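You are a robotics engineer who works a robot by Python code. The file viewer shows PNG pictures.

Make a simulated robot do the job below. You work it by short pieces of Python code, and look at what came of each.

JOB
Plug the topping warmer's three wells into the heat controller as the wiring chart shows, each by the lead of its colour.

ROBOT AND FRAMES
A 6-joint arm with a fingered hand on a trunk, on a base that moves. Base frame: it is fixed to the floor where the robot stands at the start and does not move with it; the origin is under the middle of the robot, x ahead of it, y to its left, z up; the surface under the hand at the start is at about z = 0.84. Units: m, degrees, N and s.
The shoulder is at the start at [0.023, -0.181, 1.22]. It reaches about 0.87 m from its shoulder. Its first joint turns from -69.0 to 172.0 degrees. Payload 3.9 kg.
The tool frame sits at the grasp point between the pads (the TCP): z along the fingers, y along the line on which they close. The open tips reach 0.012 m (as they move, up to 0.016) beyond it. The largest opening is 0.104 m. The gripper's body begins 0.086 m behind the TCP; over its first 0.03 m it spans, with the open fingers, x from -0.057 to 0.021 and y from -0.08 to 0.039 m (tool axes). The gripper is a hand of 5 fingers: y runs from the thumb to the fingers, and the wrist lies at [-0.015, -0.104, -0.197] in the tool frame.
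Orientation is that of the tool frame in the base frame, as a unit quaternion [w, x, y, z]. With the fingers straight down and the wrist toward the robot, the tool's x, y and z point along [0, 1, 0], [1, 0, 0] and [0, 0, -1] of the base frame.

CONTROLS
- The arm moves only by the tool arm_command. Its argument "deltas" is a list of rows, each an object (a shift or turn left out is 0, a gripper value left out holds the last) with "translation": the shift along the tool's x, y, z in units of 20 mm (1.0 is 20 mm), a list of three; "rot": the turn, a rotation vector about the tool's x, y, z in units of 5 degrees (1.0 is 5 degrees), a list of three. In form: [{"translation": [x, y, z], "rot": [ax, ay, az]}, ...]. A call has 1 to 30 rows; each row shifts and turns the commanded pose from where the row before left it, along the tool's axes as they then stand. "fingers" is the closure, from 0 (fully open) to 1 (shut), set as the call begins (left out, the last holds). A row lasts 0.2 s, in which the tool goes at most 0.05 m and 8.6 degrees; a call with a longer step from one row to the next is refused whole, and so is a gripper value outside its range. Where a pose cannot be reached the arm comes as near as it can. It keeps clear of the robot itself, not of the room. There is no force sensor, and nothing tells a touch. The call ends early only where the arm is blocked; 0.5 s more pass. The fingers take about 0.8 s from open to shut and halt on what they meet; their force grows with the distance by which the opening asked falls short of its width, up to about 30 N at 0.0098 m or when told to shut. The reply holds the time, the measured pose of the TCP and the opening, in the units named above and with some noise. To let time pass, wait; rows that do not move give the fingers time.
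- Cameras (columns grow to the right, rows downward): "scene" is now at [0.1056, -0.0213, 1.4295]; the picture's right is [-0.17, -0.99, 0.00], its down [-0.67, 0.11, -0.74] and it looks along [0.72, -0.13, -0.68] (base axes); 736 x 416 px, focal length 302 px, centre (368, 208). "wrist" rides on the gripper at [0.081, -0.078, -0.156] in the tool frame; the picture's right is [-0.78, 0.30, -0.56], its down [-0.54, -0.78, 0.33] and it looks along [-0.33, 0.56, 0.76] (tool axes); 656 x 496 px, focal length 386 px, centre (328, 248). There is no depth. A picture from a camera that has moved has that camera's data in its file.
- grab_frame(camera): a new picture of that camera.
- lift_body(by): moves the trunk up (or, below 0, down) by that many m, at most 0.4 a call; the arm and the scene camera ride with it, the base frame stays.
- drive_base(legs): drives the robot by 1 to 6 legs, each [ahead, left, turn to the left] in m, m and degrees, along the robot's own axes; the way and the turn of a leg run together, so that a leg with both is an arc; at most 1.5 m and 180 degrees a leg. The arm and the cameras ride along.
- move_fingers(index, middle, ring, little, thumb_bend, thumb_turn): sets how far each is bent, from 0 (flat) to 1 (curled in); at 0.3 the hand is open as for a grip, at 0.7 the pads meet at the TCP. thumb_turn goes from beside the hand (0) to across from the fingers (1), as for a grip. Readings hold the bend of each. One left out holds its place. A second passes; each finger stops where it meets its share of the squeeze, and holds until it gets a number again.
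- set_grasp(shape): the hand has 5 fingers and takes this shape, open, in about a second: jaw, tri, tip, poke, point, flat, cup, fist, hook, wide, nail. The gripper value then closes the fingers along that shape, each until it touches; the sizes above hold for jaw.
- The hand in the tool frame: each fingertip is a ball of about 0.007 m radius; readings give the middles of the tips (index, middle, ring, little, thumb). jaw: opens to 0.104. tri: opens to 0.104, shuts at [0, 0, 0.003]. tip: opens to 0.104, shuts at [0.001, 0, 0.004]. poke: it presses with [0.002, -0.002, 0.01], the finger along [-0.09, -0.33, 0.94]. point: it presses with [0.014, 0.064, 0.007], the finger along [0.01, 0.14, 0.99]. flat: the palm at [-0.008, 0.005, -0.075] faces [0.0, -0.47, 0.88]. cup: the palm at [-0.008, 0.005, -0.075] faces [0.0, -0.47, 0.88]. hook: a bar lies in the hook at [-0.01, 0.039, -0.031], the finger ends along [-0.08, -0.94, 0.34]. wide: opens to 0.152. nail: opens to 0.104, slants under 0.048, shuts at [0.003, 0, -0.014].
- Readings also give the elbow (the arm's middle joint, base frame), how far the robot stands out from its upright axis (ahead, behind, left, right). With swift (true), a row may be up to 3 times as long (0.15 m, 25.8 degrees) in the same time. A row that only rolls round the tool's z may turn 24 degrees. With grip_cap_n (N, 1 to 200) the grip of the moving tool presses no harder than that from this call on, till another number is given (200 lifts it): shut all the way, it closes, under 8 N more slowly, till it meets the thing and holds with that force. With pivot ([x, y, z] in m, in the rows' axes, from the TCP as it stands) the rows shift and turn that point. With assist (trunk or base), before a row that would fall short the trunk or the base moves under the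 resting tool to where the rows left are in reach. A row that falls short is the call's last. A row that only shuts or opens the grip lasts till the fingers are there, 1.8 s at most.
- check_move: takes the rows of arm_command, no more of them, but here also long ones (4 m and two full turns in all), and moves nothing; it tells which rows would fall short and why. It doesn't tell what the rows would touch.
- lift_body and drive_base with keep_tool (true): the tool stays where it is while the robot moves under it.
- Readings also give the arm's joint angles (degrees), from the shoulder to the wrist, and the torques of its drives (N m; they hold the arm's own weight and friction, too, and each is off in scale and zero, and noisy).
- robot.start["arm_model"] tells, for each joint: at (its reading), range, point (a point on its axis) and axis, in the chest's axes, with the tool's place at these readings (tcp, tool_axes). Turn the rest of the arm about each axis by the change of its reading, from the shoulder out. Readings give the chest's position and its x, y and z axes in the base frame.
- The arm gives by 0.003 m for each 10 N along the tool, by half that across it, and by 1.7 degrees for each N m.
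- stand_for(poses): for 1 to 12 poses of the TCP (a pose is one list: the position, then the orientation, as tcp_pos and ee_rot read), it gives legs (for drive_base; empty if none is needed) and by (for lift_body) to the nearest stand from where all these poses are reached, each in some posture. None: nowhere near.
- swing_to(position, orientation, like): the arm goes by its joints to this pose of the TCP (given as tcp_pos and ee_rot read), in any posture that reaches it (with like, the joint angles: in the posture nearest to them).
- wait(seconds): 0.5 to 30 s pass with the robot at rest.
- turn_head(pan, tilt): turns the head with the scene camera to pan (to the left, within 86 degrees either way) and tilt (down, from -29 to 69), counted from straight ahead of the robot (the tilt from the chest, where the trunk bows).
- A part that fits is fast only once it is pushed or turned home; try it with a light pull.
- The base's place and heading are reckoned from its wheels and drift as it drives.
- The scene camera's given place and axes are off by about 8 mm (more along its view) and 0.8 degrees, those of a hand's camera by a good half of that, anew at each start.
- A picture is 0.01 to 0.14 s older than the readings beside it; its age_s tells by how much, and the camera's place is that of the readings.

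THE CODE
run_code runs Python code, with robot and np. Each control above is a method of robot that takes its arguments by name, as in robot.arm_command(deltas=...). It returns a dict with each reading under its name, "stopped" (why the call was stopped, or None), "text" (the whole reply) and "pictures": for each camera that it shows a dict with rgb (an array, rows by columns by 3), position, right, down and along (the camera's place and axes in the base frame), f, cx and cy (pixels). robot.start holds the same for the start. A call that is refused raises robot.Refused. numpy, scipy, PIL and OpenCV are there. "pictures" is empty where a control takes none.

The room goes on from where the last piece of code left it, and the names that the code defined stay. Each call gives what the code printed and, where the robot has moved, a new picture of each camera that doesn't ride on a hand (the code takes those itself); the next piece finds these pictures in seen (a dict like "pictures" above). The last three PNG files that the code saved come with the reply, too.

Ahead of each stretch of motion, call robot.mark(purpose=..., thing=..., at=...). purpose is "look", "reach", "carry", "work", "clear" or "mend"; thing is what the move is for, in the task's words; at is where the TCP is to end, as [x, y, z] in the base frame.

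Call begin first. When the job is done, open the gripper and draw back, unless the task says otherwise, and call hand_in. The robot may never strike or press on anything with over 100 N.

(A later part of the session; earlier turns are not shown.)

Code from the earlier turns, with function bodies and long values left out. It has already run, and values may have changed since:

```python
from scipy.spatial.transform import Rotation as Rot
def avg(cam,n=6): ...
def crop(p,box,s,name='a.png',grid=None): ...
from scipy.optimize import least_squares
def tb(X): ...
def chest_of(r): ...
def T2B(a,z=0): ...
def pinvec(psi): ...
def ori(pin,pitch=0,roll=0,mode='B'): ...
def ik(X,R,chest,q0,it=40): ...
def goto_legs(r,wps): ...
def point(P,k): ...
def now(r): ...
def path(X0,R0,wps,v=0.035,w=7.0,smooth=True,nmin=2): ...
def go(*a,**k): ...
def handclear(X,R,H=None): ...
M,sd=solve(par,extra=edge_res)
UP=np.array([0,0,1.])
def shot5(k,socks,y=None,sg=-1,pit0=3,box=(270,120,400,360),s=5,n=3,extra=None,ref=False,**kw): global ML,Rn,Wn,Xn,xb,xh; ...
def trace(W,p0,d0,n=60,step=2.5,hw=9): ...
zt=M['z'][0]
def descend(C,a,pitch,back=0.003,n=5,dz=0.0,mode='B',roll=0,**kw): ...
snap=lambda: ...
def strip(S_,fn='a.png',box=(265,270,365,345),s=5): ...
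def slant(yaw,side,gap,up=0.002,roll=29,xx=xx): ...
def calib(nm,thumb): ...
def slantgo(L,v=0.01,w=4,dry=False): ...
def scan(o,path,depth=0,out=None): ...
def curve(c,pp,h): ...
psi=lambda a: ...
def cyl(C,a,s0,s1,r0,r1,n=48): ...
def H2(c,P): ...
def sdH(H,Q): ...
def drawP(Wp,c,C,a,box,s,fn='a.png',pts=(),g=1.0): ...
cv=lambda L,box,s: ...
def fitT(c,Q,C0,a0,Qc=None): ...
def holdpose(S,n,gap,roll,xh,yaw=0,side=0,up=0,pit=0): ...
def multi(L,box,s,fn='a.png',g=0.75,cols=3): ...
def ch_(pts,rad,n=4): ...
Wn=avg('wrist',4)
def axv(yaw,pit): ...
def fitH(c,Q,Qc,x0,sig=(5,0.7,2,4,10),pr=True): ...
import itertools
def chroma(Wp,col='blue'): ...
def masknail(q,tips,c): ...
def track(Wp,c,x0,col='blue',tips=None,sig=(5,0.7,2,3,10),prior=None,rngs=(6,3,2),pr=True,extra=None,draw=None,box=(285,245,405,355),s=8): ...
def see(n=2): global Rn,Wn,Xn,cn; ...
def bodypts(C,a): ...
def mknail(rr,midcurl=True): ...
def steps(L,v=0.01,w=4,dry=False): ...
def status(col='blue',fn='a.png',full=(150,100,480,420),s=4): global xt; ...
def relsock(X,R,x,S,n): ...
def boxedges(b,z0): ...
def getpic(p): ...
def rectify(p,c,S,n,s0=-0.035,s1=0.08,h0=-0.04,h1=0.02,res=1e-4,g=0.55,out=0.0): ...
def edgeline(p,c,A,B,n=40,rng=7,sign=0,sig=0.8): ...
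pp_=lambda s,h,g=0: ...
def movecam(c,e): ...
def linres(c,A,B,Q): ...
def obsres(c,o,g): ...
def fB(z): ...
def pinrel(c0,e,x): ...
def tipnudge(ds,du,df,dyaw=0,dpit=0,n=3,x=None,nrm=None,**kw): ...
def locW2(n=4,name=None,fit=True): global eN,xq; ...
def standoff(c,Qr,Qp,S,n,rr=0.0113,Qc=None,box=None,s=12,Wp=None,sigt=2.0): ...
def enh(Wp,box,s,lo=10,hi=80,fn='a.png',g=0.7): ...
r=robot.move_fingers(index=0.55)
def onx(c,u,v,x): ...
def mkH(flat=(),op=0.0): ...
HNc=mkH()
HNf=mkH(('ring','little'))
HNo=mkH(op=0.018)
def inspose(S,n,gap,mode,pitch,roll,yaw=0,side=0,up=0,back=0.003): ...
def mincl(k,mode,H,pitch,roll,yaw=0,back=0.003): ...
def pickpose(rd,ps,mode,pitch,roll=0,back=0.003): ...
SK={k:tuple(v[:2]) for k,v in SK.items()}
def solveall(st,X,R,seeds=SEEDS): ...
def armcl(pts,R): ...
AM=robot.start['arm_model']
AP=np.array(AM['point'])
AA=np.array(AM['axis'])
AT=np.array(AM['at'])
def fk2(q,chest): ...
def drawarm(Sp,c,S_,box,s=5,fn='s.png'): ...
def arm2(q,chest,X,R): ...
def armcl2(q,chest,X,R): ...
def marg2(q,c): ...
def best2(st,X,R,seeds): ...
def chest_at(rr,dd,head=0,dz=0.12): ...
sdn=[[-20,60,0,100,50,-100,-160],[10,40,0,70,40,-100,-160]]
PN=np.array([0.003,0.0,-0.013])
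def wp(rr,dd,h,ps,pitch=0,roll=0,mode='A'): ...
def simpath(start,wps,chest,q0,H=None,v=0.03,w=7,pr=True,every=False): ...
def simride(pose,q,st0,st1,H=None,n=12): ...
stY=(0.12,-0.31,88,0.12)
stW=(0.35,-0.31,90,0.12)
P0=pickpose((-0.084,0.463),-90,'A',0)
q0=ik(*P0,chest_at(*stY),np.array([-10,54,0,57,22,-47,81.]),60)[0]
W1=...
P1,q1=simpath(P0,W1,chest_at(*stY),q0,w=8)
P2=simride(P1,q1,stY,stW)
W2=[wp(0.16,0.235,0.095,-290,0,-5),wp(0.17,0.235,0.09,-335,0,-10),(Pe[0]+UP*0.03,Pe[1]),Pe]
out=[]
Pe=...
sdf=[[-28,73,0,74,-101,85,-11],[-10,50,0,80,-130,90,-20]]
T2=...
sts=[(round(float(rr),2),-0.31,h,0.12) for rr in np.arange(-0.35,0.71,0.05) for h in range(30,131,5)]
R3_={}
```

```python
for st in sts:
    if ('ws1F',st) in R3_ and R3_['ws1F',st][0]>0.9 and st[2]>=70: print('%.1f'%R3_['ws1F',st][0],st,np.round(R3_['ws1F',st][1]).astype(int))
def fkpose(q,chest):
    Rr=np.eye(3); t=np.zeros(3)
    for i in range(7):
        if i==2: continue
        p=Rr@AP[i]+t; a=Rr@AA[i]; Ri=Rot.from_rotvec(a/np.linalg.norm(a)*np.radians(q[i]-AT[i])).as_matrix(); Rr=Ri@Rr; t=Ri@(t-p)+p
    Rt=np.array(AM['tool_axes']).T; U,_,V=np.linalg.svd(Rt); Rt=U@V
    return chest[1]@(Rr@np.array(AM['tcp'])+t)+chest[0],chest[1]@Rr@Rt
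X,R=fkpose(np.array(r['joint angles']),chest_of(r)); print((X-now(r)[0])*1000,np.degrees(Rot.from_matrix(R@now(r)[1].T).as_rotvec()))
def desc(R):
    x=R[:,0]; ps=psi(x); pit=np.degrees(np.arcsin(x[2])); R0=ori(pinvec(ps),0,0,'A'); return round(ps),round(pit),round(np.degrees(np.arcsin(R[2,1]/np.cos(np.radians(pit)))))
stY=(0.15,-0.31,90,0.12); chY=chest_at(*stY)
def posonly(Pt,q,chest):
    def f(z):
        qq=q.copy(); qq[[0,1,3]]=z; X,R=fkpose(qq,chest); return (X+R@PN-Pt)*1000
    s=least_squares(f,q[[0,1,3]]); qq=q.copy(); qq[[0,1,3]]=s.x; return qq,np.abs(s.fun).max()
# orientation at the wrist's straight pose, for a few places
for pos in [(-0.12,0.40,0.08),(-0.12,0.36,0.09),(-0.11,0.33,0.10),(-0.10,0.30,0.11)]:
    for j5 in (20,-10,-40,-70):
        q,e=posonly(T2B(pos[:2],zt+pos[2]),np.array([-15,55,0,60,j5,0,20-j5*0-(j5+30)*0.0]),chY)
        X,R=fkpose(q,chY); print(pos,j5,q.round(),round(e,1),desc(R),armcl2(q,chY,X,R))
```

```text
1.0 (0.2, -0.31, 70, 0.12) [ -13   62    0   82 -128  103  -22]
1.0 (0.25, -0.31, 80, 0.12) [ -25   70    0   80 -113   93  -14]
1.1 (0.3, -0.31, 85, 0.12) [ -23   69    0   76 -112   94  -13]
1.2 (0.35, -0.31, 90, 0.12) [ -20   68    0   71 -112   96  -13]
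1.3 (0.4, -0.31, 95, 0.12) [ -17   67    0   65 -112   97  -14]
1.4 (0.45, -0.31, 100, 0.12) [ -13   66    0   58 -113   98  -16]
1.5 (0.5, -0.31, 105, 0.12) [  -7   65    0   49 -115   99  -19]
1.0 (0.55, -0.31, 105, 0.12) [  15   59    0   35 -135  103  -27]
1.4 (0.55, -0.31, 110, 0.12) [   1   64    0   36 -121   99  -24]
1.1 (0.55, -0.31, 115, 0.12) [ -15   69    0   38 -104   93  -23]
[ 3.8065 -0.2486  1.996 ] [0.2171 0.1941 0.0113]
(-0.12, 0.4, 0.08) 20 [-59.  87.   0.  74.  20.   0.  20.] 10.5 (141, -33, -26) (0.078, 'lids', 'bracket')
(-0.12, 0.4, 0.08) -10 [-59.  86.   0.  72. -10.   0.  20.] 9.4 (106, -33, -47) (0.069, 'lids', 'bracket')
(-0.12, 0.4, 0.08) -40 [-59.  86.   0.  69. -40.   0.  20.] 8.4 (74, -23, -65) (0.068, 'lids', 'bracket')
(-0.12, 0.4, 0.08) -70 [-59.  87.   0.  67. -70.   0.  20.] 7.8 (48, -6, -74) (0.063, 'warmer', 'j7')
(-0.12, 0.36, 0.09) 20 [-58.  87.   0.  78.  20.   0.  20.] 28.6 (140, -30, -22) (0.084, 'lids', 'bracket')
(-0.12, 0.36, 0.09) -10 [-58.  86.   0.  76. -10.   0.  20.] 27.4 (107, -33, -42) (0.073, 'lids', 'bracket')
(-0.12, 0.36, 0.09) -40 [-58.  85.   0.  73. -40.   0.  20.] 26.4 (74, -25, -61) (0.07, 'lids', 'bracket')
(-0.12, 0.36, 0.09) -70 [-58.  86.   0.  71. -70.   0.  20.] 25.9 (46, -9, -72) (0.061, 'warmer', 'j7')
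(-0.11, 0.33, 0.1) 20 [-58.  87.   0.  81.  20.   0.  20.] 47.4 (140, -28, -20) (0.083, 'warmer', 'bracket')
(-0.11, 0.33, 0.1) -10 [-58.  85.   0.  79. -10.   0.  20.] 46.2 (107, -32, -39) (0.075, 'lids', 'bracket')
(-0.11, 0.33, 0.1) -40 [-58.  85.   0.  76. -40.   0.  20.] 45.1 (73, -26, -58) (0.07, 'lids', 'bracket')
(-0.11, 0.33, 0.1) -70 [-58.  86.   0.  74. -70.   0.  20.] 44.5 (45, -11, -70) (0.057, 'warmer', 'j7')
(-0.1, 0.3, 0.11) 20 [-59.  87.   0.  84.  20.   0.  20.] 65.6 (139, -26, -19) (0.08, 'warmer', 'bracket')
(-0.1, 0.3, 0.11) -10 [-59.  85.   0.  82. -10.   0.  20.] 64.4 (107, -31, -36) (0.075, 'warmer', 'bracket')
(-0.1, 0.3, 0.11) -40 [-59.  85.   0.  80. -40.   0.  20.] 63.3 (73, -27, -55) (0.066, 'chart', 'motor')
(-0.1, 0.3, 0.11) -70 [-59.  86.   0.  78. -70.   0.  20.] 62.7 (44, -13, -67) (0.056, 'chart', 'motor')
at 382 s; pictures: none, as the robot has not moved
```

```python
for st in [(-0.1,-0.31,42,0.12),(0.0,-0.31,50,0.12),(0.1,-0.31,60,0.12),(0.2,-0.31,70,0.12)]:
    ch=chest_at(*st); print(st)
    for pos in [(-0.12,0.40,0.08),(-0.11,0.33,0.10)]:
        for j5 in (20,-20):
            q,e=posonly(T2B(pos[:2],zt+pos[2]),np.array([-5,45,0,60,j5,0,0.]),ch)
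            X,R=fkpose(q,ch); hz=R@np.array([0.015,0.104,0.197]); hz/=np.linalg.norm(hz); print('  ',pos,j5,q.round(),round(e,1),desc(R),'axis from vertical',round(np.degrees(np.arccos(-hz[2]))),armcl2(q,ch,X,R))
out=[]
for roll in (-10,-6,-2,2):
    PP=[inspose(*SK['ws1'],0.003,'A',-3,roll,back=0.002),inspose(*SK['ws1'],-0.009,'A',3,roll,back=0.002)]
    for dz in (0.12,):
        for rr in np.arange(0.2,0.5,0.025):
            for h in np.arange(78,105,2):
                st=(round(float(rr),3),-0.31,int(h),dz); B=[best2(st,*P_,sdn[:1]) for P_ in PP]
                if all(b and b[1][6]<0 and b[1][1]<81 and b[2][0]>0.025 for b in B): out.append((round(min(b[1][6] for b in B),1),roll,st,[np.round(b[1]).astype(int).tolist() for b in B],min(b[2] for b in B)))
out.sort(reverse=True)
for o in out[:12]: print(o)
```

```text
(-0.1, -0.31, 42, 0.12)
   (-0.12, 0.4, 0.08) 20 [ 2. 29.  0. 76. 20.  0.  0.] 0.0 (-127, -9, 43) axis from vertical 71 (-0.033, 'chart', 'fore')
   (-0.12, 0.4, 0.08) -20 [  3.  27.   0.  72. -20.   0.   0.] 0.0 (-138, -46, 34) axis from vertical 68 (-0.031, 'chart', 'fore')
   (-0.11, 0.33, 0.1) 20 [-13.  35.   0.  93.  20.   0.   0.] 0.0 (-137, -14, 43) axis from vertical 70 (-0.035, 'chart', 'bracket')
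   (-0.11, 0.33, 0.1) -20 [-12.  32.   0.  89. -20.   0.   0.] 0.0 (-147, -50, 33) axis from vertical 69 (-0.034, 'chart', 'bracket')
(0.0, -0.31, 50, 0.12)
   (-0.12, 0.4, 0.08) 20 [ 4. 29.  0. 74. 20.  0.  0.] 0.0 (-134, -9, 43) axis from vertical 71 (-0.009, 'chart', 'fore')
   (-0.12, 0.4, 0.08) -20 [  5.  26.   0.  70. -20.   0.   0.] 0.0 (-145, -46, 34) axis from vertical 68 (-0.01, 'chart', 'fore')
   (-0.11, 0.33, 0.1) 20 [-10.  33.   0.  91.  20.   0.   0.] 0.0 (-143, -13, 44) axis from vertical 71 (-0.018, 'chart', 'bracket')
   (-0.11, 0.33, 0.1) -20 [ -9.  30.   0.  87. -20.   0.   0.] 0.0 (-152, -49, 36) axis from vertical 70 (-0.019, 'chart', 'bracket')
(0.1, -0.31, 60, 0.12)
   (-0.12, 0.4, 0.08) 20 [ 6. 31.  0. 70. 20.  0.  0.] 0.0 (-142, -12, 42) axis from vertical 69 (0.011, 'lids', 'j7')
   (-0.12, 0.4, 0.08) -20 [  6.  29.   0.  66. -20.   0.   0.] 0.0 (-155, -48, 31) axis from vertical 67 (0.02, 'warmer', 'motor')
   (-0.11, 0.33, 0.1) 20 [-8. 35.  0. 87. 20.  0.  0.] 0.0 (-151, -15, 43) axis from vertical 70 (0.007, 'chart', 'bracket')
   (-0.11, 0.33, 0.1) -20 [ -7.  32.   0.  84. -20.   0.   0.] 0.0 (-163, -51, 33) axis from vertical 69 (0.011, 'chart', 'bracket')
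(0.2, -0.31, 70, 0.12)
   (-0.12, 0.4, 0.08) 20 [ 9. 34.  0. 63. 20.  0.  0.] 0.0 (-148, -14, 40) axis from vertical 67 (0.01, 'lids', 'j7')
   (-0.12, 0.4, 0.08) -20 [ 10.  32.   0.  59. -20.   0.   0.] 0.0 (-164, -50, 27) axis from vertical 65 (0.013, 'warmer', 'bracket')
   (-0.11, 0.33, 0.1) 20 [-4. 37.  0. 81. 20.  0.  0.] 0.0 (-158, -18, 41) axis from vertical 69 (0.028, 'chart', 'bracket')
   (-0.11, 0.33, 0.1) -20 [ -4.  35.   0.  77. -20.   0.   0.] 0.0 (-172, -53, 29) axis from vertical 68 (0.029, 'ctrl', 'fore')
(np.float64(-169.6), -10, (0.35, -0.31, 90, 0.12), [[-38, 78, 0, 99, 81, -80, -170], [-36, 76, 0, 100, 74, -83, -165]], (0.061, 'chart', 'bracket'))
(np.float64(-169.9), -2, (0.325, -0.31, 92, 0.12), [[-42, 80, 0, 97, 85, -84, -170], [-40, 77, 0, 98, 78, -86, -165]], (0.035, 'chart', 'bracket'))
(np.float64(-170.0), -6, (0.35, -0.31, 92, 0.12), [[-37, 77, 0, 97, 82, -84, -170], [-36, 75, 0, 98, 75, -87, -165]], (0.047, 'chart', 'bracket'))
(np.float64(-170.3), -2, (0.25, -0.31, 84, 0.12), [[-44, 81, 0, 103, 81, -83, -170], [-43, 78, 0, 104, 73, -86, -166]], (0.034, 'chart', 'bracket'))
(np.float64(-170.4), -10, (0.375, -0.31, 92, 0.12), [[-33, 74, 0, 96, 79, -85, -170], [-32, 72, 0, 97, 72, -88, -166]], (0.059, 'chart', 'bracket'))
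(np.float64(-170.5), -2, (0.35, -0.31, 94, 0.12), [[-36, 76, 0, 95, 83, -89, -170], [-36, 74, 0, 95, 76, -91, -166]], (0.034, 'chart', 'bracket'))
(np.float64(-170.5), -6, (0.4, -0.31, 98, 0.12), [[-39, 79, 0, 92, 88, -81, -171], [-38, 77, 0, 93, 81, -83, -165]], (0.047, 'chart', 'bracket'))
(np.float64(-170.6), -10, (0.425, -0.31, 98, 0.12), [[-34, 77, 0, 91, 85, -82, -171], [-33, 75, 0, 92, 78, -84, -166]], (0.06, 'chart', 'bracket'))
(np.float64(-170.6), -10, (0.275, -0.31, 82, 0.12), [[-40, 79, 0, 104, 77, -80, -171], [-38, 76, 0, 105, 69, -83, -166]], (0.059, 'chart', 'bracket'))
(np.float64(-170.7), -6, (0.375, -0.31, 94, 0.12), [[-32, 74, 0, 94, 80, -89, -171], [-32, 72, 0, 95, 74, -91, -166]], (0.046, 'chart', 'bracket'))
(np.float64(-170.7), -6, (0.275, -0.31, 84, 0.12), [[-40, 78, 0, 103, 78, -84, -171], [-38, 75, 0, 104, 71, -87, -166]], (0.046, 'chart', 'bracket'))
(np.float64(-170.8), -2, (0.275, -0.31, 86, 0.12), [[-39, 76, 0, 101, 79, -88, -171], [-38, 74, 0, 102, 71, -91, -167]], (0.033, 'chart', 'bracket'))
at 382 s; pictures: none, as the robot has not moved
```

```python
stY=(0.15,-0.31,90,0.12); stW=(0.36,-0.31,91,0.12)
P0=pickpose((-0.084,0.463),-90,'A',0); q0=ik(*P0,chest_at(*stY),np.array([-10,54,0,57,22,-47,81.]),60)[0]
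P1,q1=simpath(P0,[wp(-0.092,0.46,0.04,-92),wp(-0.105,0.42,0.085,-105,0,-8),wp(-0.11,0.37,0.105,-125,0,-15)],chest_at(*stY),q0,w=8)
def simkeep(pose,q,st0,st1,n=8):
    ac=(9,)
    for t in np.linspace(0,1,n):
        c=chest_at(*(np.array(st0)*(1-t)+np.array(st1)*t)); q,e,_=ik(*pose,c,q,60); ac=min(ac,armcl2(q,c,*pose))
    print('keep arm',ac,'end',q.round(),round(e,1)); return q
q2=simkeep(P1,q1,stY,stW)
Pe=inspose(*SK['ws1'],0.004,'A',-3,-9,yaw=-3,back=0.002)
W2=[wp(-0.10,0.32,0.10,-165,0,-18),wp(-0.07,0.27,0.09,-205,0,-18),wp(-0.02,0.24,0.085,-240,0,-15),wp(0.05,0.228,0.08,-275,0,-12),wp(0.11,0.228,0.07,-310,0,-10),wp(0.15,0.236,0.06,-338,-2,-9),Pe]
P3,q3=simpath(P1,W2,chest_at(*stW),q2,w=8,every=True)
```

```text
n 9 err 68.6 arm (0.044, 'warmer', 'j7', 0) hand (-3, 'thumb', 'table', 0) 
 qmin [-45.  54.   0.  51.  23. -51.  52.] qmax [ -6.  87.   0.  81.  68. -37.  89.] dq 19.0 end [-29.  77.   0.  81.  68. -49.  52.]
keep arm (0.087, 'chart', 'fore') end [ 71.  40.   0.   2.   9. -48.  12.] 5.5
0 [-0.106  0.369] 0.092 [ 59  42   0  11  14 -55  17] (0.115, 'chart', 'fore') (77, 'thumb', 'warmer') 35.1
1 [-0.105  0.365] 0.092 [ 64  41   0   3  13 -52  11] (0.127, 'chart', 'bracket') (75, 'thumb', 'warmer') 9.5
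2 [-0.104  0.358] 0.092 [ 51  42   0  23  22 -62   9] (0.101, 'chart', 'fore') (72, 'thumb', 'warmer') 4.0
3 [-0.102  0.349] 0.091 [ 51  43   0  23  25 -63   0] (0.103, 'chart', 'fore') (67, 'thumb', 'warmer') 0.1
4 [-0.1   0.34] 0.09 [ 47  43   0  30  30 -66  -6] (0.098, 'chart', 'fore') (62, 'thumb', 'warmer') 0.0
5 [-0.098  0.331] 0.089 [ 44  44   0  34  34 -69 -12] (0.096, 'chart', 'fore') (58, 'thumb', 'warmer') 0.0
6 [-0.095  0.321] 0.088 [ 42  44   0  37  37 -71 -19] (0.094, 'chart', 'fore') (53, 'thumb', 'warmer') 0.0
7 [-0.092  0.312] 0.086 [ 39  45   0  42  41 -73 -25] (0.093, 'chart', 'fore') (48, 'thumb', 'warmer') 0.0
8 [-0.087  0.302] 0.084 [ 35  46   0  46  45 -75 -30] (0.092, 'chart', 'fore') (42, 'thumb', 'warmer') 0.0
9 [-0.081  0.293] 0.082 [ 32  46   0  50  49 -77 -36] (0.093, 'chart', 'fore') (35, 'thumb', 'warmer') 0.0
10 [-0.075  0.284] 0.08 [ 30  47   0  54  52 -79 -42] (0.094, 'chart', 'fore') (28, 'thumb', 'warmer') 0.0
11 [-0.068  0.275] 0.078 [ 27  48   0  57  55 -80 -48] (0.097, 'chart', 'fore') (22, 'thumb', 'warmer') 0.0
12 [-0.061  0.267] 0.076 [ 25  49   0  60  59 -82 -54] (0.101, 'chart', 'fore') (16, 'thumb', 'warmer') 0.0
13 [-0.051  0.26 ] 0.075 [ 22  50   0  63  63 -83 -59] (0.104, 'chart', 'fore') (9, 'thumb', 'warmer') 0.0
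14 [-0.04   0.253] 0.074 [ 19  52   0  66  67 -84 -65] (0.108, 'chart', 'fore') (5, 'thumb', 'warmer') 0.0
15 [-0.028  0.248] 0.073 [ 16  53   0  69  71 -85 -71] (0.107, 'chart', 'j7') (5, 'thumb', 'warmer') 0.0
16 [-0.016  0.243] 0.072 [ 13  55   0  71  75 -87 -78] (0.104, 'chart', 'j7') (7, 'thumb', 'warmer') 0.0
17 [-0.002  0.238] 0.071 [ 10  57   0  73  78 -88 -84] (0.102, 'chart', 'j7') (8, 'thumb', 'warmer') 0.0
18 [0.014 0.235] 0.07 [  7  59   0  75  82 -89 -90] (0.1, 'chart', 'j7') (8, 'thumb', 'warmer') 0.0
19 [0.03  0.233] 0.069 [  3  61   0  77  85 -90 -97] (0.098, 'chart', 'j7') (8, 'thumb', 'warmer') 0.0
20 [0.045 0.231] 0.067 [   0   62    0   79   87  -91 -103] (0.096, 'lids', 'j7') (8, 'thumb', 'warmer') 0.0
21 [0.059 0.229] 0.066 [  -2   64    0   81   88  -92 -110] (0.093, 'chart', 'j7') (8, 'thumb', 'warmer') 0.0
22 [0.073 0.228] 0.064 [  -5   65    0   82   89  -93 -116] (0.09, 'chart', 'j7') (8, 'thumb', 'warmer') 0.0
23 [0.086 0.227] 0.061 [  -8   66    0   84   89  -94 -123] (0.086, 'chart', 'j7') (8, 'thumb', 'warmer') 0.0
24 [0.099 0.227] 0.059 [ -10   67    0   86   88  -95 -129] (0.084, 'chart', 'j7') (9, 'index', 'ctrl') 0.0
25 [0.111 0.228] 0.056 [ -13   68    0   88   88  -95 -135] (0.082, 'chart', 'j7') (4, 'index', 'ctrl') 0.0
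26 [0.121 0.23 ] 0.054 [ -16   69    0   89   87  -95 -142] (0.079, 'chart', 'bracket') (9, 'thumb', 'warmer') 0.0
27 [0.132 0.231] 0.052 [ -20   71    0   91   87  -94 -148] (0.074, 'chart', 'bracket') (5, 'ring', 'ctrl') 0.0
28 [0.143 0.233] 0.049 [ -24   73    0   93   86  -91 -155] (0.07, 'chart', 'bracket') (0, 'little', 'ctrl') 0.0
29 [0.156 0.235] 0.042 [ -29   75    0   95   85  -88 -161] (0.065, 'chart', 'bracket') (-2, 'little', 'ctrl') 0.0
30 [0.167 0.236] 0.031 [ -31   75    0   96   82  -87 -166] (0.061, 'chart', 'bracket') (0, 'little', 'ctrl') 0.0
31 [0.173 0.237] 0.025 [ -33   74    0   96   80  -86 -168] (0.06, 'chart', 'bracket') (1, 'little', 'ctrl') 0.0
n 32 err 35.1 arm (0.06, 'chart', 'bracket', 31) hand (-2, 'little', 'ctrl', 29) 
 qmin [ -33.   41.    0.    3.   13.  -95. -168.] qmax [ 64.  75.   0.  96.  89. -52.  17.] dq 20.0 end [ -33.   74.    0.   96.   80.  -86. -168.]
at 382 s; pictures: none, as the robot has not moved
```

```python
WA=[wp(-0.092,0.46,0.04,-92),wp(-0.105,0.42,0.085,-105,0,-8),wp(-0.11,0.37,0.10,-130,0,-15),wp(-0.10,0.32,0.10,-165,0,-18)]
XX,RR=path(P0[0],P0[1],WA,v=0.04,w=12)[:2]
Pp=pickpose((-0.084,0.470),-90,'A',0)
out=[]
for rr in np.arange(-0.05,0.3,0.025):
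    for h in range(66,102,3):
        st=(round(float(rr),3),-0.31,h,0.12); ch=chest_at(*st); b=best2(st,*Pp,[[-13,58,0,61,36,-33,57]])
        if not b: continue
        m=b[0]; q=b[1]; mq=q.copy()
        for X,R in zip(XX,RR):
            q,e,_=ik(X,R,ch,q,40); mm=marg2(q,armcl2(q,ch,X,R)[0]) if e<1 else -9
            if mm<m: m=mm; mq=q.copy()
        out.append((round(m,1),st,b[1].round().tolist(),b[2],mq.round().tolist()))
out.sort(reverse=True)
for o in out[:8]: print(o)
```

```text
(0.6, (0.15, -0.31, 81, 0.12), [20.0, 43.0, 0.0, 36.0, 8.0, -47.0, 65.0], (0.019, 'chart', 'fore'), [17.0, 43.0, 0.0, 41.0, 8.0, -49.0, 66.0])
(np.float64(0.5), (0.175, -0.31, 84, 0.12), [23.0, 44.0, 0.0, 31.0, 8.0, -46.0, 65.0], (0.021, 'chart', 'fore'), [-18.0, 75.0, 0.0, 86.0, 74.0, -53.0, 7.0])
(0.3, (0.125, -0.31, 78, 0.12), [19.0, 42.0, 0.0, 40.0, 8.0, -48.0, 63.0], (0.015, 'chart', 'fore'), [16.0, 42.0, 0.0, 44.0, 8.0, -50.0, 65.0])
(np.float64(0.1), (0.175, -0.31, 81, 0.12), [31.0, 40.0, 0.0, 23.0, 2.0, -43.0, 62.0], (0.021, 'chart', 'fore'), [31.0, 40.0, 0.0, 23.0, 2.0, -43.0, 62.0])
(0.0, (0.15, -0.31, 78, 0.12), [28.0, 40.0, 0.0, 30.0, 3.0, -45.0, 62.0], (0.014, 'chart', 'fore'), [24.0, 40.0, 0.0, 36.0, 4.0, -48.0, 63.0])
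(0.0, (0.1, -0.31, 75, 0.12), [18.0, 41.0, 0.0, 43.0, 8.0, -49.0, 62.0], (0.011, 'chart', 'fore'), [16.0, 42.0, 0.0, 46.0, 8.0, -50.0, 64.0])
(np.float64(-0.1), (0.2, -0.31, 87, 0.12), [28.0, 44.0, 0.0, 21.0, 6.0, -42.0, 64.0], (0.026, 'chart', 'fore'), [28.0, 44.0, 0.0, 21.0, 6.0, -42.0, 64.0])
(-0.1, (0.15, -0.31, 75, 0.12), [36.0, 36.0, 0.0, 22.0, -3.0, -42.0, 60.0], (0.018, 'chart', 'fore'), [31.0, 36.0, 0.0, 30.0, -1.0, -46.0, 61.0])
at 382 s; pictures: none, as the robot has not moved
```

```python
out=[]
S1s=[(0.15,-0.31,88,0.12),(0.175,-0.31,90,0.12),(0.15,-0.31,85,0.12)]; S2s=[(0.35,-0.31,90,0.12),(0.31,-0.31,87,0.12)]
for s1 in S1s: b=best2(s1,*Pp,[[-13,58,0,61,36,-33,57]]); print(s1,round(b[0],1),b[1].round(),b[2])
for s2 in S2s: print(s2,[(lambda b:(b[1].round().tolist(),b[2]))(best2(s2,*P_,sdn[:1])) for P_ in (inspose(*SK['ws1'],0.003,'A',-3,-9,back=0.002),inspose(*SK['ws1'],-0.009,'A',3,-9,back=0.002))])
for rr,dd,h,ps,roll in itertools.product((-0.09,-0.12),(0.34,0.37,0.40),(0.09,0.115),(-95,-110,-125,-140),(-15,-5)):
    H_=wp(rr,dd,h,ps,0,roll)
    B1=[best2(s,*H_,[[-13,58,0,70,36,-45,57]]) for s in S1s]; B2=[best2(s,*H_,[[40,42,0,40,25,-60,9]]) for s in S2s]
    for s1,b1 in zip(S1s,B1):
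        for s2,b2 in zip(S2s,B2):
            if b1 and b2: out.append((round(min(b1[0],b2[0]),1),(rr,dd,h,ps,roll),s1,s2,b1[1].round().tolist(),b2[1].round().tolist(),min(b1[2],b2[2])))
out.sort(reverse=True)
for s2 in S2s:
    for s1 in S1s:
        for o in [o for o in out if o[3]==s2 and o[2]==s1][:2]: print(o)
```

```text
(0.15, -0.31, 88, 0.12) 2.4 [  2.  51.   0.  46.  19. -48.  74.] (0.043, 'chart', 'fore')
(0.175, -0.31, 90, 0.12) 1.9 [  6.  50.   0.  41.  18. -47.  73.] (0.039, 'chart', 'fore')
(0.15, -0.31, 85, 0.12) 1.7 [ 10.  48.   0.  42.  14. -48.  70.] (0.031, 'chart', 'fore')
(0.35, -0.31, 90, 0.12) [([-34.0, 75.0, 0.0, 98.0, 79.0, -85.0, -170.0], (0.06, 'chart', 'bracket')), ([-33.0, 73.0, 0.0, 99.0, 72.0, -87.0, -166.0], (0.056, 'chart', 'bracket'))]
(0.31, -0.31, 87, 0.12) [([-48.0, 88.0, 0.0, 102.0, 87.0, -70.0, -169.0], (0.062, 'chart', 'bracket')), ([-44.0, 82.0, 0.0, 103.0, 77.0, -77.0, -163.0], (0.059, 'chart', 'bracket'))]
(np.float64(-0.2), (-0.12, 0.37, 0.09, -95, -5), (0.15, -0.31, 88, 0.12), (0.35, -0.31, 90, 0.12), [-39.0, 82.0, 0.0, 90.0, 42.0, -54.0, 108.0], [49.0, 36.0, 0.0, 21.0, -6.0, -59.0, 62.0], (0.059, 'chart', 'bracket'))
(np.float64(-0.1), (-0.12, 0.37, 0.09, -95, -5), (0.175, -0.31, 90, 0.12), (0.35, -0.31, 90, 0.12), [-28.0, 73.0, 0.0, 87.0, 39.0, -61.0, 100.0], [49.0, 36.0, 0.0, 21.0, -6.0, -59.0, 62.0], (0.059, 'chart', 'bracket'))
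(np.float64(-0.1), (-0.12, 0.34, 0.09, -95, -5), (0.175, -0.31, 90, 0.12), (0.35, -0.31, 90, 0.12), [-38.0, 81.0, 0.0, 94.0, 40.0, -59.0, 112.0], [38.0, 35.0, 0.0, 41.0, -2.0, -70.0, 66.0], (0.038, 'chart', 'bracket'))
(np.float64(1.6), (-0.12, 0.34, 0.09, -95, -5), (0.15, -0.31, 85, 0.12), (0.35, -0.31, 90, 0.12), [-19.0, 64.0, 0.0, 93.0, 30.0, -71.0, 94.0], [38.0, 35.0, 0.0, 41.0, -2.0, -70.0, 66.0], (0.038, 'chart', 'bracket'))
(np.float64(0.8), (-0.12, 0.37, 0.115, -95, -5), (0.15, -0.31, 85, 0.12), (0.35, -0.31, 90, 0.12), [-22.0, 72.0, 0.0, 91.0, 37.0, -67.0, 95.0], [45.0, 37.0, 0.0, 32.0, -2.0, -67.0, 61.0], (0.065, 'chart', 'fore'))
(np.float64(0.2), (-0.12, 0.37, 0.09, -95, -15), (0.15, -0.31, 88, 0.12), (0.31, -0.31, 87, 0.12), [-29.0, 78.0, 0.0, 84.0, 56.0, -57.0, 90.0], [50.0, 37.0, 0.0, 24.0, 6.0, -67.0, 53.0], (0.076, 'chart', 'fore'))
(np.float64(0.0), (-0.12, 0.4, 0.09, -95, -5), (0.15, -0.31, 88, 0.12), (0.31, -0.31, 87, 0.12), [-24.0, 72.0, 0.0, 82.0, 39.0, -60.0, 92.0], [48.0, 37.0, 0.0, 22.0, -3.0, -58.0, 58.0], (0.064, 'chart', 'fore'))
(np.float64(0.7), (-0.12, 0.37, 0.09, -95, -5), (0.175, -0.31, 90, 0.12), (0.31, -0.31, 87, 0.12), [-28.0, 73.0, 0.0, 87.0, 39.0, -61.0, 100.0], [36.0, 37.0, 0.0, 43.0, 1.0, -69.0, 63.0], (0.037, 'chart', 'fore'))
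(np.float64(0.2), (-0.12, 0.4, 0.09, -110, -5), (0.175, -0.31, 90, 0.12), (0.31, -0.31, 87, 0.12), [-34.0, 78.0, 0.0, 81.0, 44.0, -44.0, 86.0], [40.0, 40.0, 0.0, 34.0, 8.0, -57.0, 42.0], (0.057, 'chart', 'fore'))
(np.float64(1.7), (-0.12, 0.37, 0.09, -95, -5), (0.15, -0.31, 85, 0.12), (0.31, -0.31, 87, 0.12), [-15.0, 63.0, 0.0, 87.0, 31.0, -69.0, 88.0], [36.0, 37.0, 0.0, 43.0, 1.0, -69.0, 63.0], (0.037, 'chart', 'fore'))
(1.3, (-0.12, 0.34, 0.09, -95, -5), (0.15, -0.31, 85, 0.12), (0.31, -0.31, 87, 0.12), [-19.0, 64.0, 0.0, 93.0, 30.0, -71.0, 94.0], [30.0, 36.0, 0.0, 54.0, 1.0, -75.0, 66.0], (0.026, 'chart', 'fore'))
at 382 s; pictures: none, as the robot has not moved
```

```python
stY=(0.15,-0.31,86,0.12); stW=(0.36,-0.31,90,0.12); chW=chest_at(*stW)
HO=wp(-0.12,0.345,0.095,-97,0,-6); qh=ik(*HO,chW,np.array([38,35,0,41,-2,-70,66.]),60)[0]; print(qh.round())
for pos in [(-0.12,0.33,0.11),(-0.11,0.30,0.12),(-0.10,0.28,0.14)]:
    for j5,j7 in ((0,20),(-30,20),(-50,20),(-30,40),(-50,50)):
        q,e=posonly(T2B(pos[:2],zt+pos[2]),np.array([-5,45,0,60,j5,0,j7*1.]),chW)
        X,R=fkpose(q,chW); h=handclear(X,R,HNc); k=min(h,key=lambda k:h[k][1]); print('  ',pos,q.round(),round(e,1),desc(R),armcl2(q,chW,X,R),k,h[k])
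def cond(q,ch):
    X,R=fkpose(q,ch); P,A=fk2(q,ch); J=np.array([np.r_[np.cross(A[i],X-P[i]),0.2*A[i]] for i in (0,1,3,4,5,6)]).T; return np.round(np.linalg.svd(J)[1][-2:],4)
for nm_,sd in (('plain',sdn[0]),('mirror',[-20,68,0,71,-112,96,-13])):
    q=ik(*inspose(*SK['ws1'],-0.003,'A',0,-9,back=0.002),chW,np.array(sd,float),60)[0]; print(nm_,q.round(),cond(q,chW))
print('compote',cond(np.array([11.1,6.1,0,73.6,-2,-14,-2.5]),chW))
```

```text
[ 43.  35.   0.  34.  -2. -67.  62.]
   (-0.12, 0.33, 0.11) [-0. 47.  0. 64.  0.  0. 20.] 0.0 (-171, -28, 33) (0.047, 'warmer', 'bracket') camera ('chart', 34)
   (-0.12, 0.33, 0.11) [  0.  46.   0.  61. -30.   0.  20.] 0.0 (172, -54, 18) (0.036, 'warmer', 'bracket') thumb ('warmer', 46)
   (-0.12, 0.33, 0.11) [  0.  46.   0.  60. -50.   0.  20.] 0.0 (139, -67, -12) (0.03, 'warmer', 'bracket') camera ('warmer', 27)
   (-0.12, 0.33, 0.11) [  0.  47.   0.  60. -30.   0.  40.] 0.0 (-174, -38, 28) (0.035, 'warmer', 'bracket') camera ('chart', 35)
   (-0.12, 0.33, 0.11) [  0.  47.   0.  59. -50.   0.  50.] 0.0 (-180, -47, 22) (0.031, 'warmer', 'bracket') camera ('chart', 43)
   (-0.11, 0.3, 0.12) [-8. 50.  0. 73.  0.  0. 20.] 0.0 (-178, -31, 31) (0.049, 'chart', 'bracket') camera ('chart', 18)
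   (-0.11, 0.3, 0.12) [ -7.  49.   0.  70. -30.   0.  20.] 0.0 (162, -57, 14) (0.05, 'warmer', 'bracket') thumb ('warmer', 44)
   (-0.11, 0.3, 0.12) [ -7.  49.   0.  68. -50.   0.  20.] 0.0 (125, -68, -21) (0.043, 'warmer', 'bracket') camera ('warmer', 37)
   (-0.11, 0.3, 0.12) [ -7.  50.   0.  69. -30.   0.  40.] 0.0 (178, -41, 26) (0.049, 'warmer', 'bracket') camera ('chart', 20)
   (-0.11, 0.3, 0.12) [ -7.  51.   0.  68. -50.   0.  50.] 0.0 (171, -50, 19) (0.045, 'warmer', 'bracket') camera ('chart', 30)
   (-0.1, 0.28, 0.14) [-15.  57.   0.  80.   0.   0.  20.] 0.0 (172, -36, 27) (0.057, 'chart', 'bracket') camera ('chart', 15)
   (-0.1, 0.28, 0.14) [-15.  55.   0.  78. -30.   0.  20.] 0.0 (147, -60, 5) (0.061, 'chart', 'j7') camera ('chart', 48)
   (-0.1, 0.28, 0.14) [-15.  56.   0.  76. -50.   0.  20.] 0.0 (103, -68, -36) (0.047, 'chart', 'j7') camera ('warmer', 41)
   (-0.1, 0.28, 0.14) [-15.  56.   0.  77. -30.   0.  40.] 0.0 (168, -46, 21) (0.068, 'chart', 'motor') camera ('chart', 18)
   (-0.1, 0.28, 0.14) [-15.  57.   0.  75. -50.   0.  50.] 0.0 (158, -55, 12) (0.06, 'chart', 'j7') camera ('chart', 29)
plain [ -28.   70.    0.   97.   72.  -92. -169.] [0.1089 0.0305]
mirror [ -22.   70.    0.   73. -108.   90.  -12.] [0.1095 0.0434]
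compote [0.1039 0.0273]
at 382 s; pictures: none, as the robot has not moved
```

```python
stY=(0.15,-0.31,86,0.12); stW=(0.35,-0.31,90,0.12)
Hv=wp(-0.084,0.45,0.19,-90,0,0); chY=chest_at(*stY); chN=chest_of(r)
Rr=chN[1]@chY[1].T; Xt=Rr@(Hv[0]-chY[0])+chN[0]; Rt=Rr@Hv[1]; print(tb(Xt),Xt[2]-zt)
X,R=now(r)
Rm=Rot.from_matrix(R); mid=Rot.from_rotvec(0.5*Rot.from_matrix(Rt@R.T).as_rotvec()).as_matrix()@R
w=[(X*0.55+Xt*0.45+UP*0.035,mid),(Xt,Rt)]
Pe_,qe=simpath((X,R),w,chN,r['joint angles'],H=HNf,v=0.04,w=8)
wps=[(0.78,-0.245,84),(0.64,-0.32,85),(0.15,-0.31,86)]
st0=(0.8557,-0.1259,82.9,0.12); P_=Pe_
for w_ in wps: P_=simride(P_,qe,st0,w_+(0.12,)); st0=w_+(0.12,)
print(goto_legs(r,wps))
HAND=HNf; go(w,v=0.04,w=8,dry=True)
```

```text
[0.6666 0.6455] 0.17701101118669116
n 17 err 72.8 arm (0.181, 'warmer', 'j7', 0) hand (70, 'thumb', 'warmer', 0) 
 qmin [-36.  20.   0.  83.  15. -81.  -9.] qmax [ 12.  96.   0. 117.  53. -60. 104.] dq 34.0 end [-20.  82.   0.  83.  48. -70.  91.]
ride arm (0.257, 'warmer', 'bracket', np.float64(1.0)) hand (182, 'thumb', 'table', np.float64(1.0)) end [0.576 0.523]
ride arm (0.191, 'lids', 'bracket', np.float64(1.0)) hand (98, 'thumb', 'warmer', np.float64(1.0)) end [0.423 0.444]
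ride arm (0.164, 'chart', 'bracket', np.float64(1.0)) hand (80, 'thumb', 'lids', np.float64(0.73)) end [-0.08  0.45]
([[0.061636632809822796, 0.12694884746873106, 1.1321021245539669], [0.13216871386319193, 0.08807423809891177, 1.0], [0.48928029460040207, 0.028476144998345356, 1.0]], [np.float64(1.2615690595487692), np.float64(-0.21983330559284858), np.float64(-109.06789787544604)])
rows 16 ikerr 71.3 arm (0.173, 'warmer', 'wrist', 0) hand (0.07, 'warmer', 'thumb', 0) 
 qmin [-33.  20.   0.  82.  15. -76.  -9.] qmax [ 12.  94.   0. 117.  53. -60. 104.] dqmax 22.0
would fall short: row 8, 9, 10, 11, 12 (row 8: the arm can't take that pose from this posture; short by 0.031 m and 6.0 degrees; the last pose is in reach with the trunk moved by -0.4 m; with assist the robot looks for a place from which the rows are in reach)
at 382 s; pictures: scene
```

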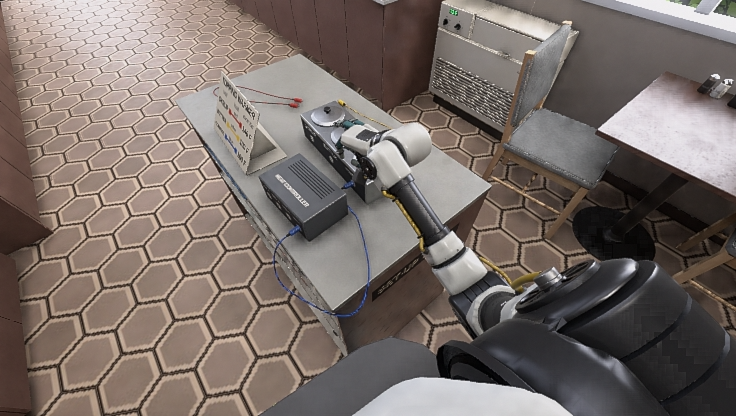

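```python
def jpath(X1,R1,seed,n=8,lift=0.0):
    ch=chest_of(r); X0,R0=now(r); q0=ik(X0,R0,ch,np.array(r['joint angles'],float),60)[0]; q1,e,_=ik(X1,R1,ch,np.array(seed,float),80); print('goal q',q1.round(),round(e,1))
    F0=fkpose(q0,ch); F1=fkpose(q1,ch); w=[]
    for t in np.linspace(0,1,n+1)[1:]:
        X,R=fkpose(q0*(1-t)+q1*t,ch); dR=Rot.from_rotvec((1-t)*Rot.from_matrix(R0@F0[1].T).as_rotvec()+t*Rot.from_matrix(R1@F1[1].T).as_rotvec()).as_matrix()
        w.append((X+(1-t)*(X0-F0[0])+t*(X1-F1[0])+UP*lift*np.sin(np.pi*t),dR@R))
    return w
Hv=wp(-0.10,0.452,0.15,-90,0,0)
Xt=Rr@(Hv[0]-chY[0])+chN[0]; Rt=Rr@Hv[1]
w=jpath(Xt,Rt,[0,60,0,70,30,-60,80])
print([ (np.round(tb(a),2).tolist(),round(a[2]-zt,3)) for a,b in w])
Pe_,qe=simpath(now(r),w,chN,r['joint angles'],H=HNf,v=0.045,w=8)
st0=(0.8557,-0.1259,82.9,0.12); P_=Pe_
for w_ in wps: P_=simride(P_,qe,st0,w_+(0.12,)); st0=w_+(0.12,)
go(w,v=0.045,w=8,dry=True)
```

```text
goal q [-24.  79.   0.  80.  43. -61.  94.] 7.9
[([0.38, 0.28], np.float64(0.121)), ([0.43, 0.33], np.float64(0.086)), ([0.47, 0.39], np.float64(0.063)), ([0.52, 0.44], np.float64(0.054)), ([0.56, 0.49], np.float64(0.057)), ([0.6, 0.55], np.float64(0.073)), ([0.63, 0.6], np.float64(0.1)), ([0.65, 0.65], np.float64(0.137))]
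n 17 err 7.7 arm (0.16, 'warmer', 'j7', 4) hand (11, 'ring', 'warmer', 5) 
 qmin [-34.  20.   0.  81.  25. -60.  -9.] qmax [ 12.  85.   0. 107.  47. -54. 100.] dq 10.0 end [-33.  85.   0.  81.  47. -56. 100.]
ride arm (0.245, 'warmer', 'bracket', np.float64(1.0)) hand (141, 'thumb', 'table', np.float64(0.91)) end [0.56  0.525]
ride arm (0.162, 'lids', 'j7', np.float64(1.0)) hand (57, 'thumb', 'warmer', np.float64(1.0)) end [0.407 0.446]
ride arm (0.129, 'lids', 'j7', np.float64(0.73)) hand (49, 'thumb', 'warmer', np.float64(0.64)) end [-0.096  0.452]
rows 16 ikerr 7.7 arm (0.151, 'warmer', 'wrist', 4) hand (0.011, 'warmer', 'ring', 5) 
 qmin [-34.  20.   0.  81.  25. -60.  -9.] qmax [ 12.  85.   0. 107.  47. -54. 100.] dqmax 10.0
would fall short: row 14, 16 (row 14: the arm can't take that pose from this posture; short by 0.036 m and 7.0 degrees; another posture of the arm reaches the last pose; with assist the robot looks for a place from which the rows are in reach)
at 382 s; pictures: scene
```

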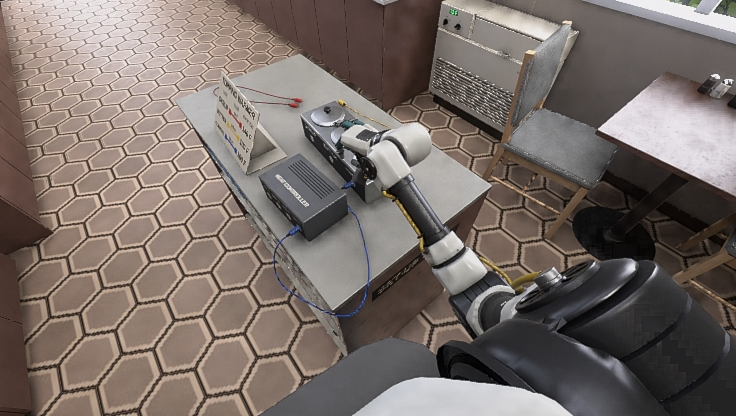

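```python
import inspect
S0=avg('scene',3); crop(S0,(0,0,736,416),2,'s.png'); see(); crop(Wn,(0,0,656,496),1.5,'a.png')
print(r['text'])
print({k:(tb(M[k]).round(3),M[k].round(3)) for k in ['y1','y2','r1','r2']})
print(PN)
for k in ['chFL','chFR','chTL','chTR','chBL','chBR']:
    try: p_=point(M,k); print(k,tb(p_).round(3),round(p_[2]-zt,3))
    except Exception as e: print(k,e)
```

```text
time_s: 382.3
tcp_pos: [0.7833, 0.1059, 1.0102]
ee_rot: [0.172, 0.981, -0.069, -0.06]
opening: 0.0258
shape: fingers
bend: [0.55, 1.0, 0.05, 0.06, 1.0, 1.0]
fingertips: [[0.0051, 0.0262, 0.0036], [-0.0086, -0.003, -0.0592], [-0.0321, 0.0931, -0.0208], [-0.0518, 0.0724, -0.034], [0.0031, -0.0102, -0.015]]
joint angles: [12.1, 19.4, 0.0, 107.7, 24.4, -61.4, -9.4]
joint torques: [9.61, 5.66, 0.16, 4.52, -0.66, 0.96, 0.06]
elbow: [0.9558, 0.5208, 1.0429]
joints allow a turn about the tool's z of: [150.0, -100.0]
trunk travel left (down, up): [-0.445, 0.012]
robot x, y, heading: [1.2673, 0.5095, -112.2]
stands out: [0.649, 0.308, 0.284, 0.374]
chest position: [1.2731, 0.5375, 1.3414]
chest axes: [[-0.374, -0.9274, -0.0013], [0.9274, -0.374, 0.0028], [-0.0031, -0.0002, 1.0]]
head pan, tilt: [-32.0, 51.9]
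{'y1': (array([-0.084,  0.463]), array([ 0.454, -0.244])), 'y2': (array([-0.087,  0.499]), array([ 0.418, -0.238])), 'r1': (array([-0.195,  0.346]), array([ 0.538, -0.382])), 'r2': (array([-0.215,  0.378]), array([ 0.502, -0.393]))}
[ 0.003  0.    -0.013]
chFL [-0.271  0.054] 0.002
chFR [0.028 0.037] 0.002
chTL [-0.264  0.157] 0.187
chTR [0.034 0.142] 0.186
chBL [-0.262  0.196] 0.002
chBR [0.034 0.183] 0.002
at 382 s; pictures: s.png, a.png
```

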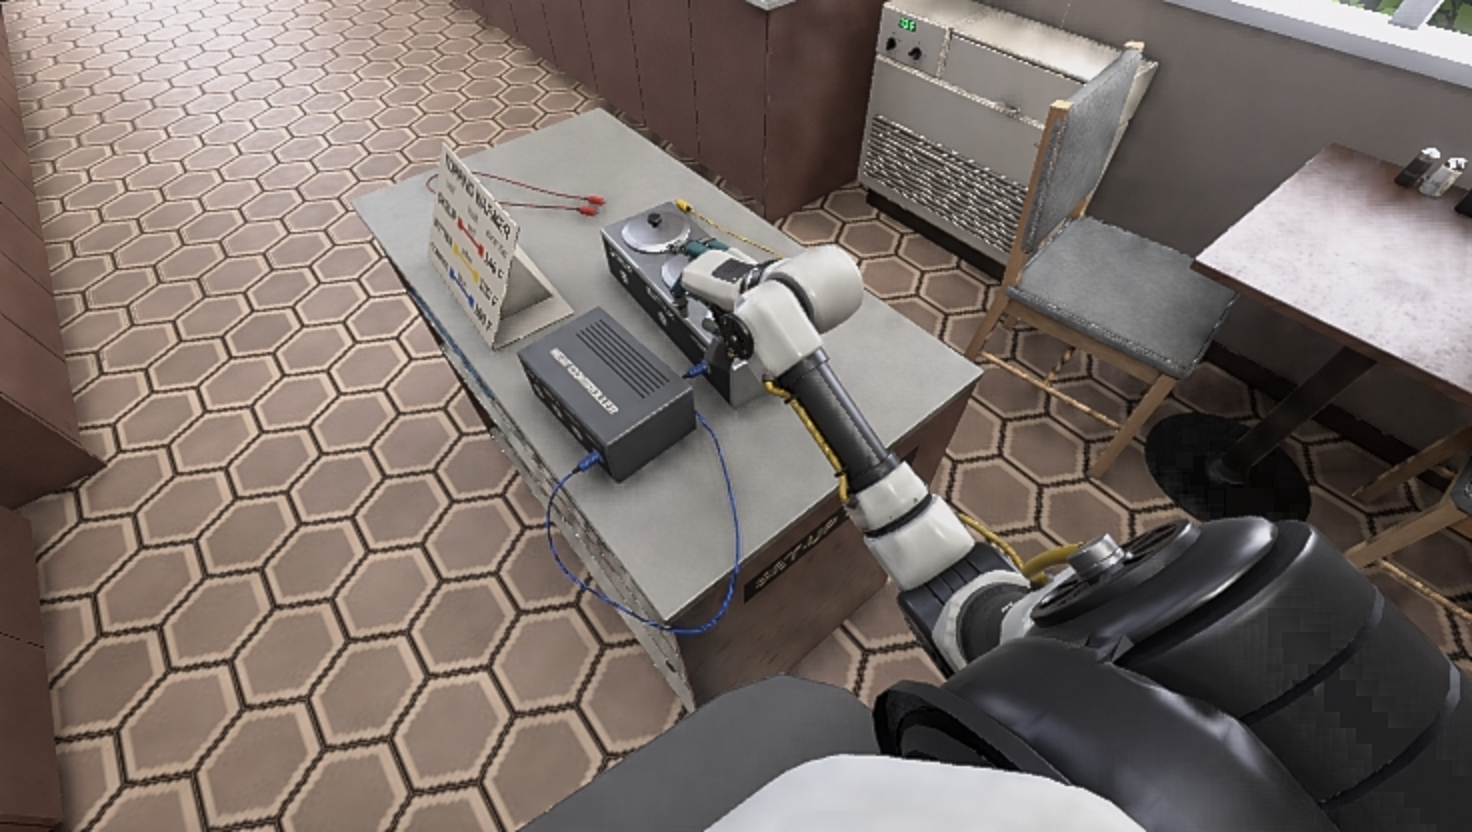

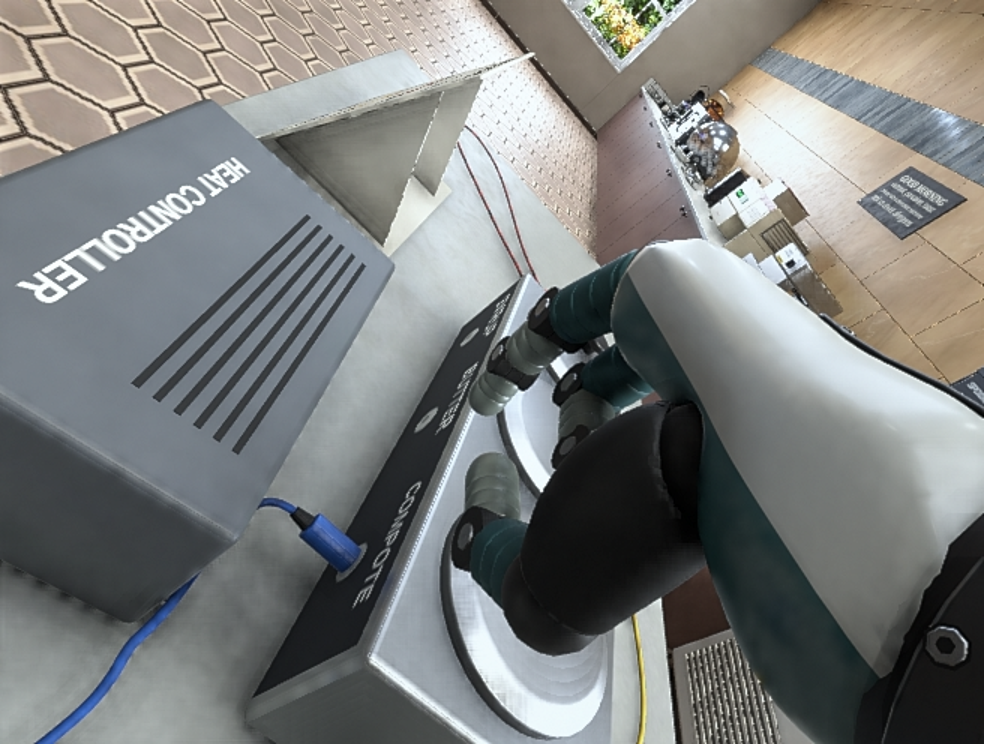

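```python
stY=(0.15,-0.31,86); st0=(0.856,-0.126,83.0)
ch0=chest_of(r); chm=chest_at(*st0); print(ch0[0],chm[0])
chY=chest_at(*stY)
Xp,Rp=pickpose((-0.084,0.463),-90,'A',1,0)
q,e,_=ik(Xp,Rp,chY,[5,50,0,45,17,-48,72],80); print('pick',q.round(),e,armcl2(q,chY,Xp,Rp))
def ride(pose,c0,c1):
    Rr=c1[1]@c0[1].T; return Rr@(pose[0]-c0[0])+c1[0],Rr@pose[1]
for rr,dd,h,ro in [(-0.10,0.43,0.15,0),(-0.10,0.43,0.15,10),(-0.10,0.42,0.16,10),(-0.12,0.42,0.16,15),(-0.14,0.42,0.16,0),(-0.10,0.40,0.16,0),(-0.10,0.40,0.17,10),(-0.085,0.44,0.16,15),(-0.085,0.44,0.16,20)]:
    P=wp(rr,dd,h,-90,1,ro); q,e,_=ik(*P,chY,[5,50,0,45,17,-48,72],80); print((rr,dd,h,ro),q.round(),round(e,1),armcl2(q,chY,*P))
```

```text
[1.2731 0.5375 1.3414] [1.2732 0.5377 1.3414]
pick [  4.  49.   0.  48.  17. -49.  74.] 0.002172711073556438 (0.038, 'chart', 'fore')
(-0.1, 0.43, 0.15, 0) [-37.  89.   0.  86.  47. -56. 108.] 33.5 (0.123, 'chart', 'bracket')
(-0.1, 0.43, 0.15, 10) [-45.  91.   0.  90.  33. -58. 124.] 22.1 (0.091, 'chart', 'bracket')
(-0.1, 0.42, 0.16, 10) [-22.  71.   0.  89.  23. -74. 103.] 31.7 (0.075, 'chart', 'bracket')
(-0.12, 0.42, 0.16, 15) [-29.  77.   0.  90.  19. -69. 113.] 0.0 (0.079, 'chart', 'bracket')
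(-0.14, 0.42, 0.16, 0) [-11.  70.   0.  83.  33. -72.  90.] 0.0 (0.127, 'chart', 'bracket')
(-0.1, 0.4, 0.16, 0) [-34.  85.   0.  93.  44. -66. 111.] 80.4 (0.092, 'chart', 'bracket')
(-0.1, 0.4, 0.17, 10) [-32.  81.   0.  94.  27. -74. 114.] 36.5 (0.079, 'chart', 'bracket')
(-0.085, 0.44, 0.16, 15) [-43.  87.   0.  91.  27. -63. 123.] 38.0 (0.08, 'chart', 'bracket')
(-0.085, 0.44, 0.16, 20) [-44.  85.   0.  91.  19. -66. 127.] 27.9 (0.071, 'chart', 'bracket')
at 382 s; pictures: none, as the robot has not moved
```

```python
wpsD=[(0.78,-0.245,84),(0.64,-0.32,85),(0.15,-0.31,86)]
for rr,dd,h,ro in [(-0.13,0.45,0.155,0),(-0.14,0.45,0.155,0),(-0.15,0.45,0.155,0),(-0.14,0.46,0.15,0),(-0.13,0.46,0.15,5)]:
    P=wp(rr,dd,h,-90,1,ro); q,e,_=ik(*P,chY,[5,50,0,45,17,-48,72],80); print((rr,dd,h,ro),q.round(),round(e,1),armcl2(q,chY,*P))
    P0=ride(P,chY,chm); print(' start',tb(P0[0]).round(3))
    s_=st0; Pp=P0
    for s in wpsD:
        Pp=simride(Pp,q,s_,s,H=HNo); s_=s
```

```text
(-0.13, 0.45, 0.155, 0) [ -6.  68.   0.  75.  33. -69.  83.] 0.0 (0.139, 'chart', 'fore')
 start [0.619 0.647]
ride arm (0.223, 'warmer', 'bracket', np.float64(1.0)) hand (146, 'thumb', 'table', np.float64(0.55)) end [0.53  0.524]
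ride arm (0.153, 'lids', 'bracket', np.float64(1.0)) hand (55, 'thumb', 'warmer', np.float64(1.0)) end [0.376 0.445]
ride arm (0.134, 'lids', 'j7', np.float64(0.64)) hand (51, 'thumb', 'lids', np.float64(0.64)) end [-0.127  0.45 ]
(-0.14, 0.45, 0.155, 0) [ -0.  64.   0.  72.  29. -71.  79.] 0.0 (0.125, 'chart', 'fore')
 start [0.609 0.648]
ride arm (0.215, 'warmer', 'bracket', np.float64(1.0)) hand (146, 'thumb', 'table', np.float64(0.45)) end [0.52  0.524]
ride arm (0.148, 'lids', 'bracket', np.float64(1.0)) hand (55, 'thumb', 'warmer', np.float64(1.0)) end [0.366 0.445]
ride arm (0.125, 'chart', 'fore', np.float64(1.0)) hand (52, 'thumb', 'lids', np.float64(0.64)) end [-0.137  0.45 ]
(-0.15, 0.45, 0.155, 0) [  5.  61.   0.  70.  25. -73.  76.] 0.0 (0.113, 'chart', 'fore')
 start [0.599 0.648]
ride arm (0.208, 'warmer', 'bracket', np.float64(1.0)) hand (146, 'thumb', 'table', np.float64(0.36)) end [0.51  0.525]
ride arm (0.145, 'lids', 'bracket', np.float64(1.0)) hand (55, 'thumb', 'warmer', np.float64(1.0)) end [0.356 0.445]
ride arm (0.113, 'chart', 'fore', np.float64(1.0)) hand (52, 'thumb', 'lids', np.float64(0.55)) end [-0.147  0.45 ]
(-0.14, 0.46, 0.15, 0) [  4.  62.   0.  68.  27. -70.  76.] 0.0 (0.117, 'chart', 'fore')
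 start [0.609 0.658]
ride arm (0.209, 'warmer', 'bracket', np.float64(1.0)) hand (141, 'thumb', 'table', np.float64(0.45)) end [0.52  0.534]
ride arm (0.141, 'lids', 'bracket', np.float64(1.0)) hand (53, 'thumb', 'warmer', np.float64(1.0)) end [0.366 0.455]
ride arm (0.117, 'chart', 'fore', np.float64(1.0)) hand (49, 'thumb', 'warmer', np.float64(0.55)) end [-0.137  0.46 ]
(-0.13, 0.46, 0.15, 5) [ -5.  65.   0.  73.  24. -68.  84.] 0.0 (0.121, 'chart', 'fore')
 start [0.62  0.659]
ride arm (0.208, 'warmer', 'bracket', np.float64(1.0)) hand (138, 'thumb', 'table', np.float64(0.55)) end [0.53  0.535]
ride arm (0.137, 'lids', 'bracket', np.float64(1.0)) hand (50, 'thumb', 'warmer', np.float64(1.0)) end [0.376 0.456]
ride arm (0.121, 'chart', 'fore', np.float64(1.0)) hand (46, 'thumb', 'lids', np.float64(0.64)) end [-0.127  0.461]
at 382 s; pictures: none, as the robot has not moved
```

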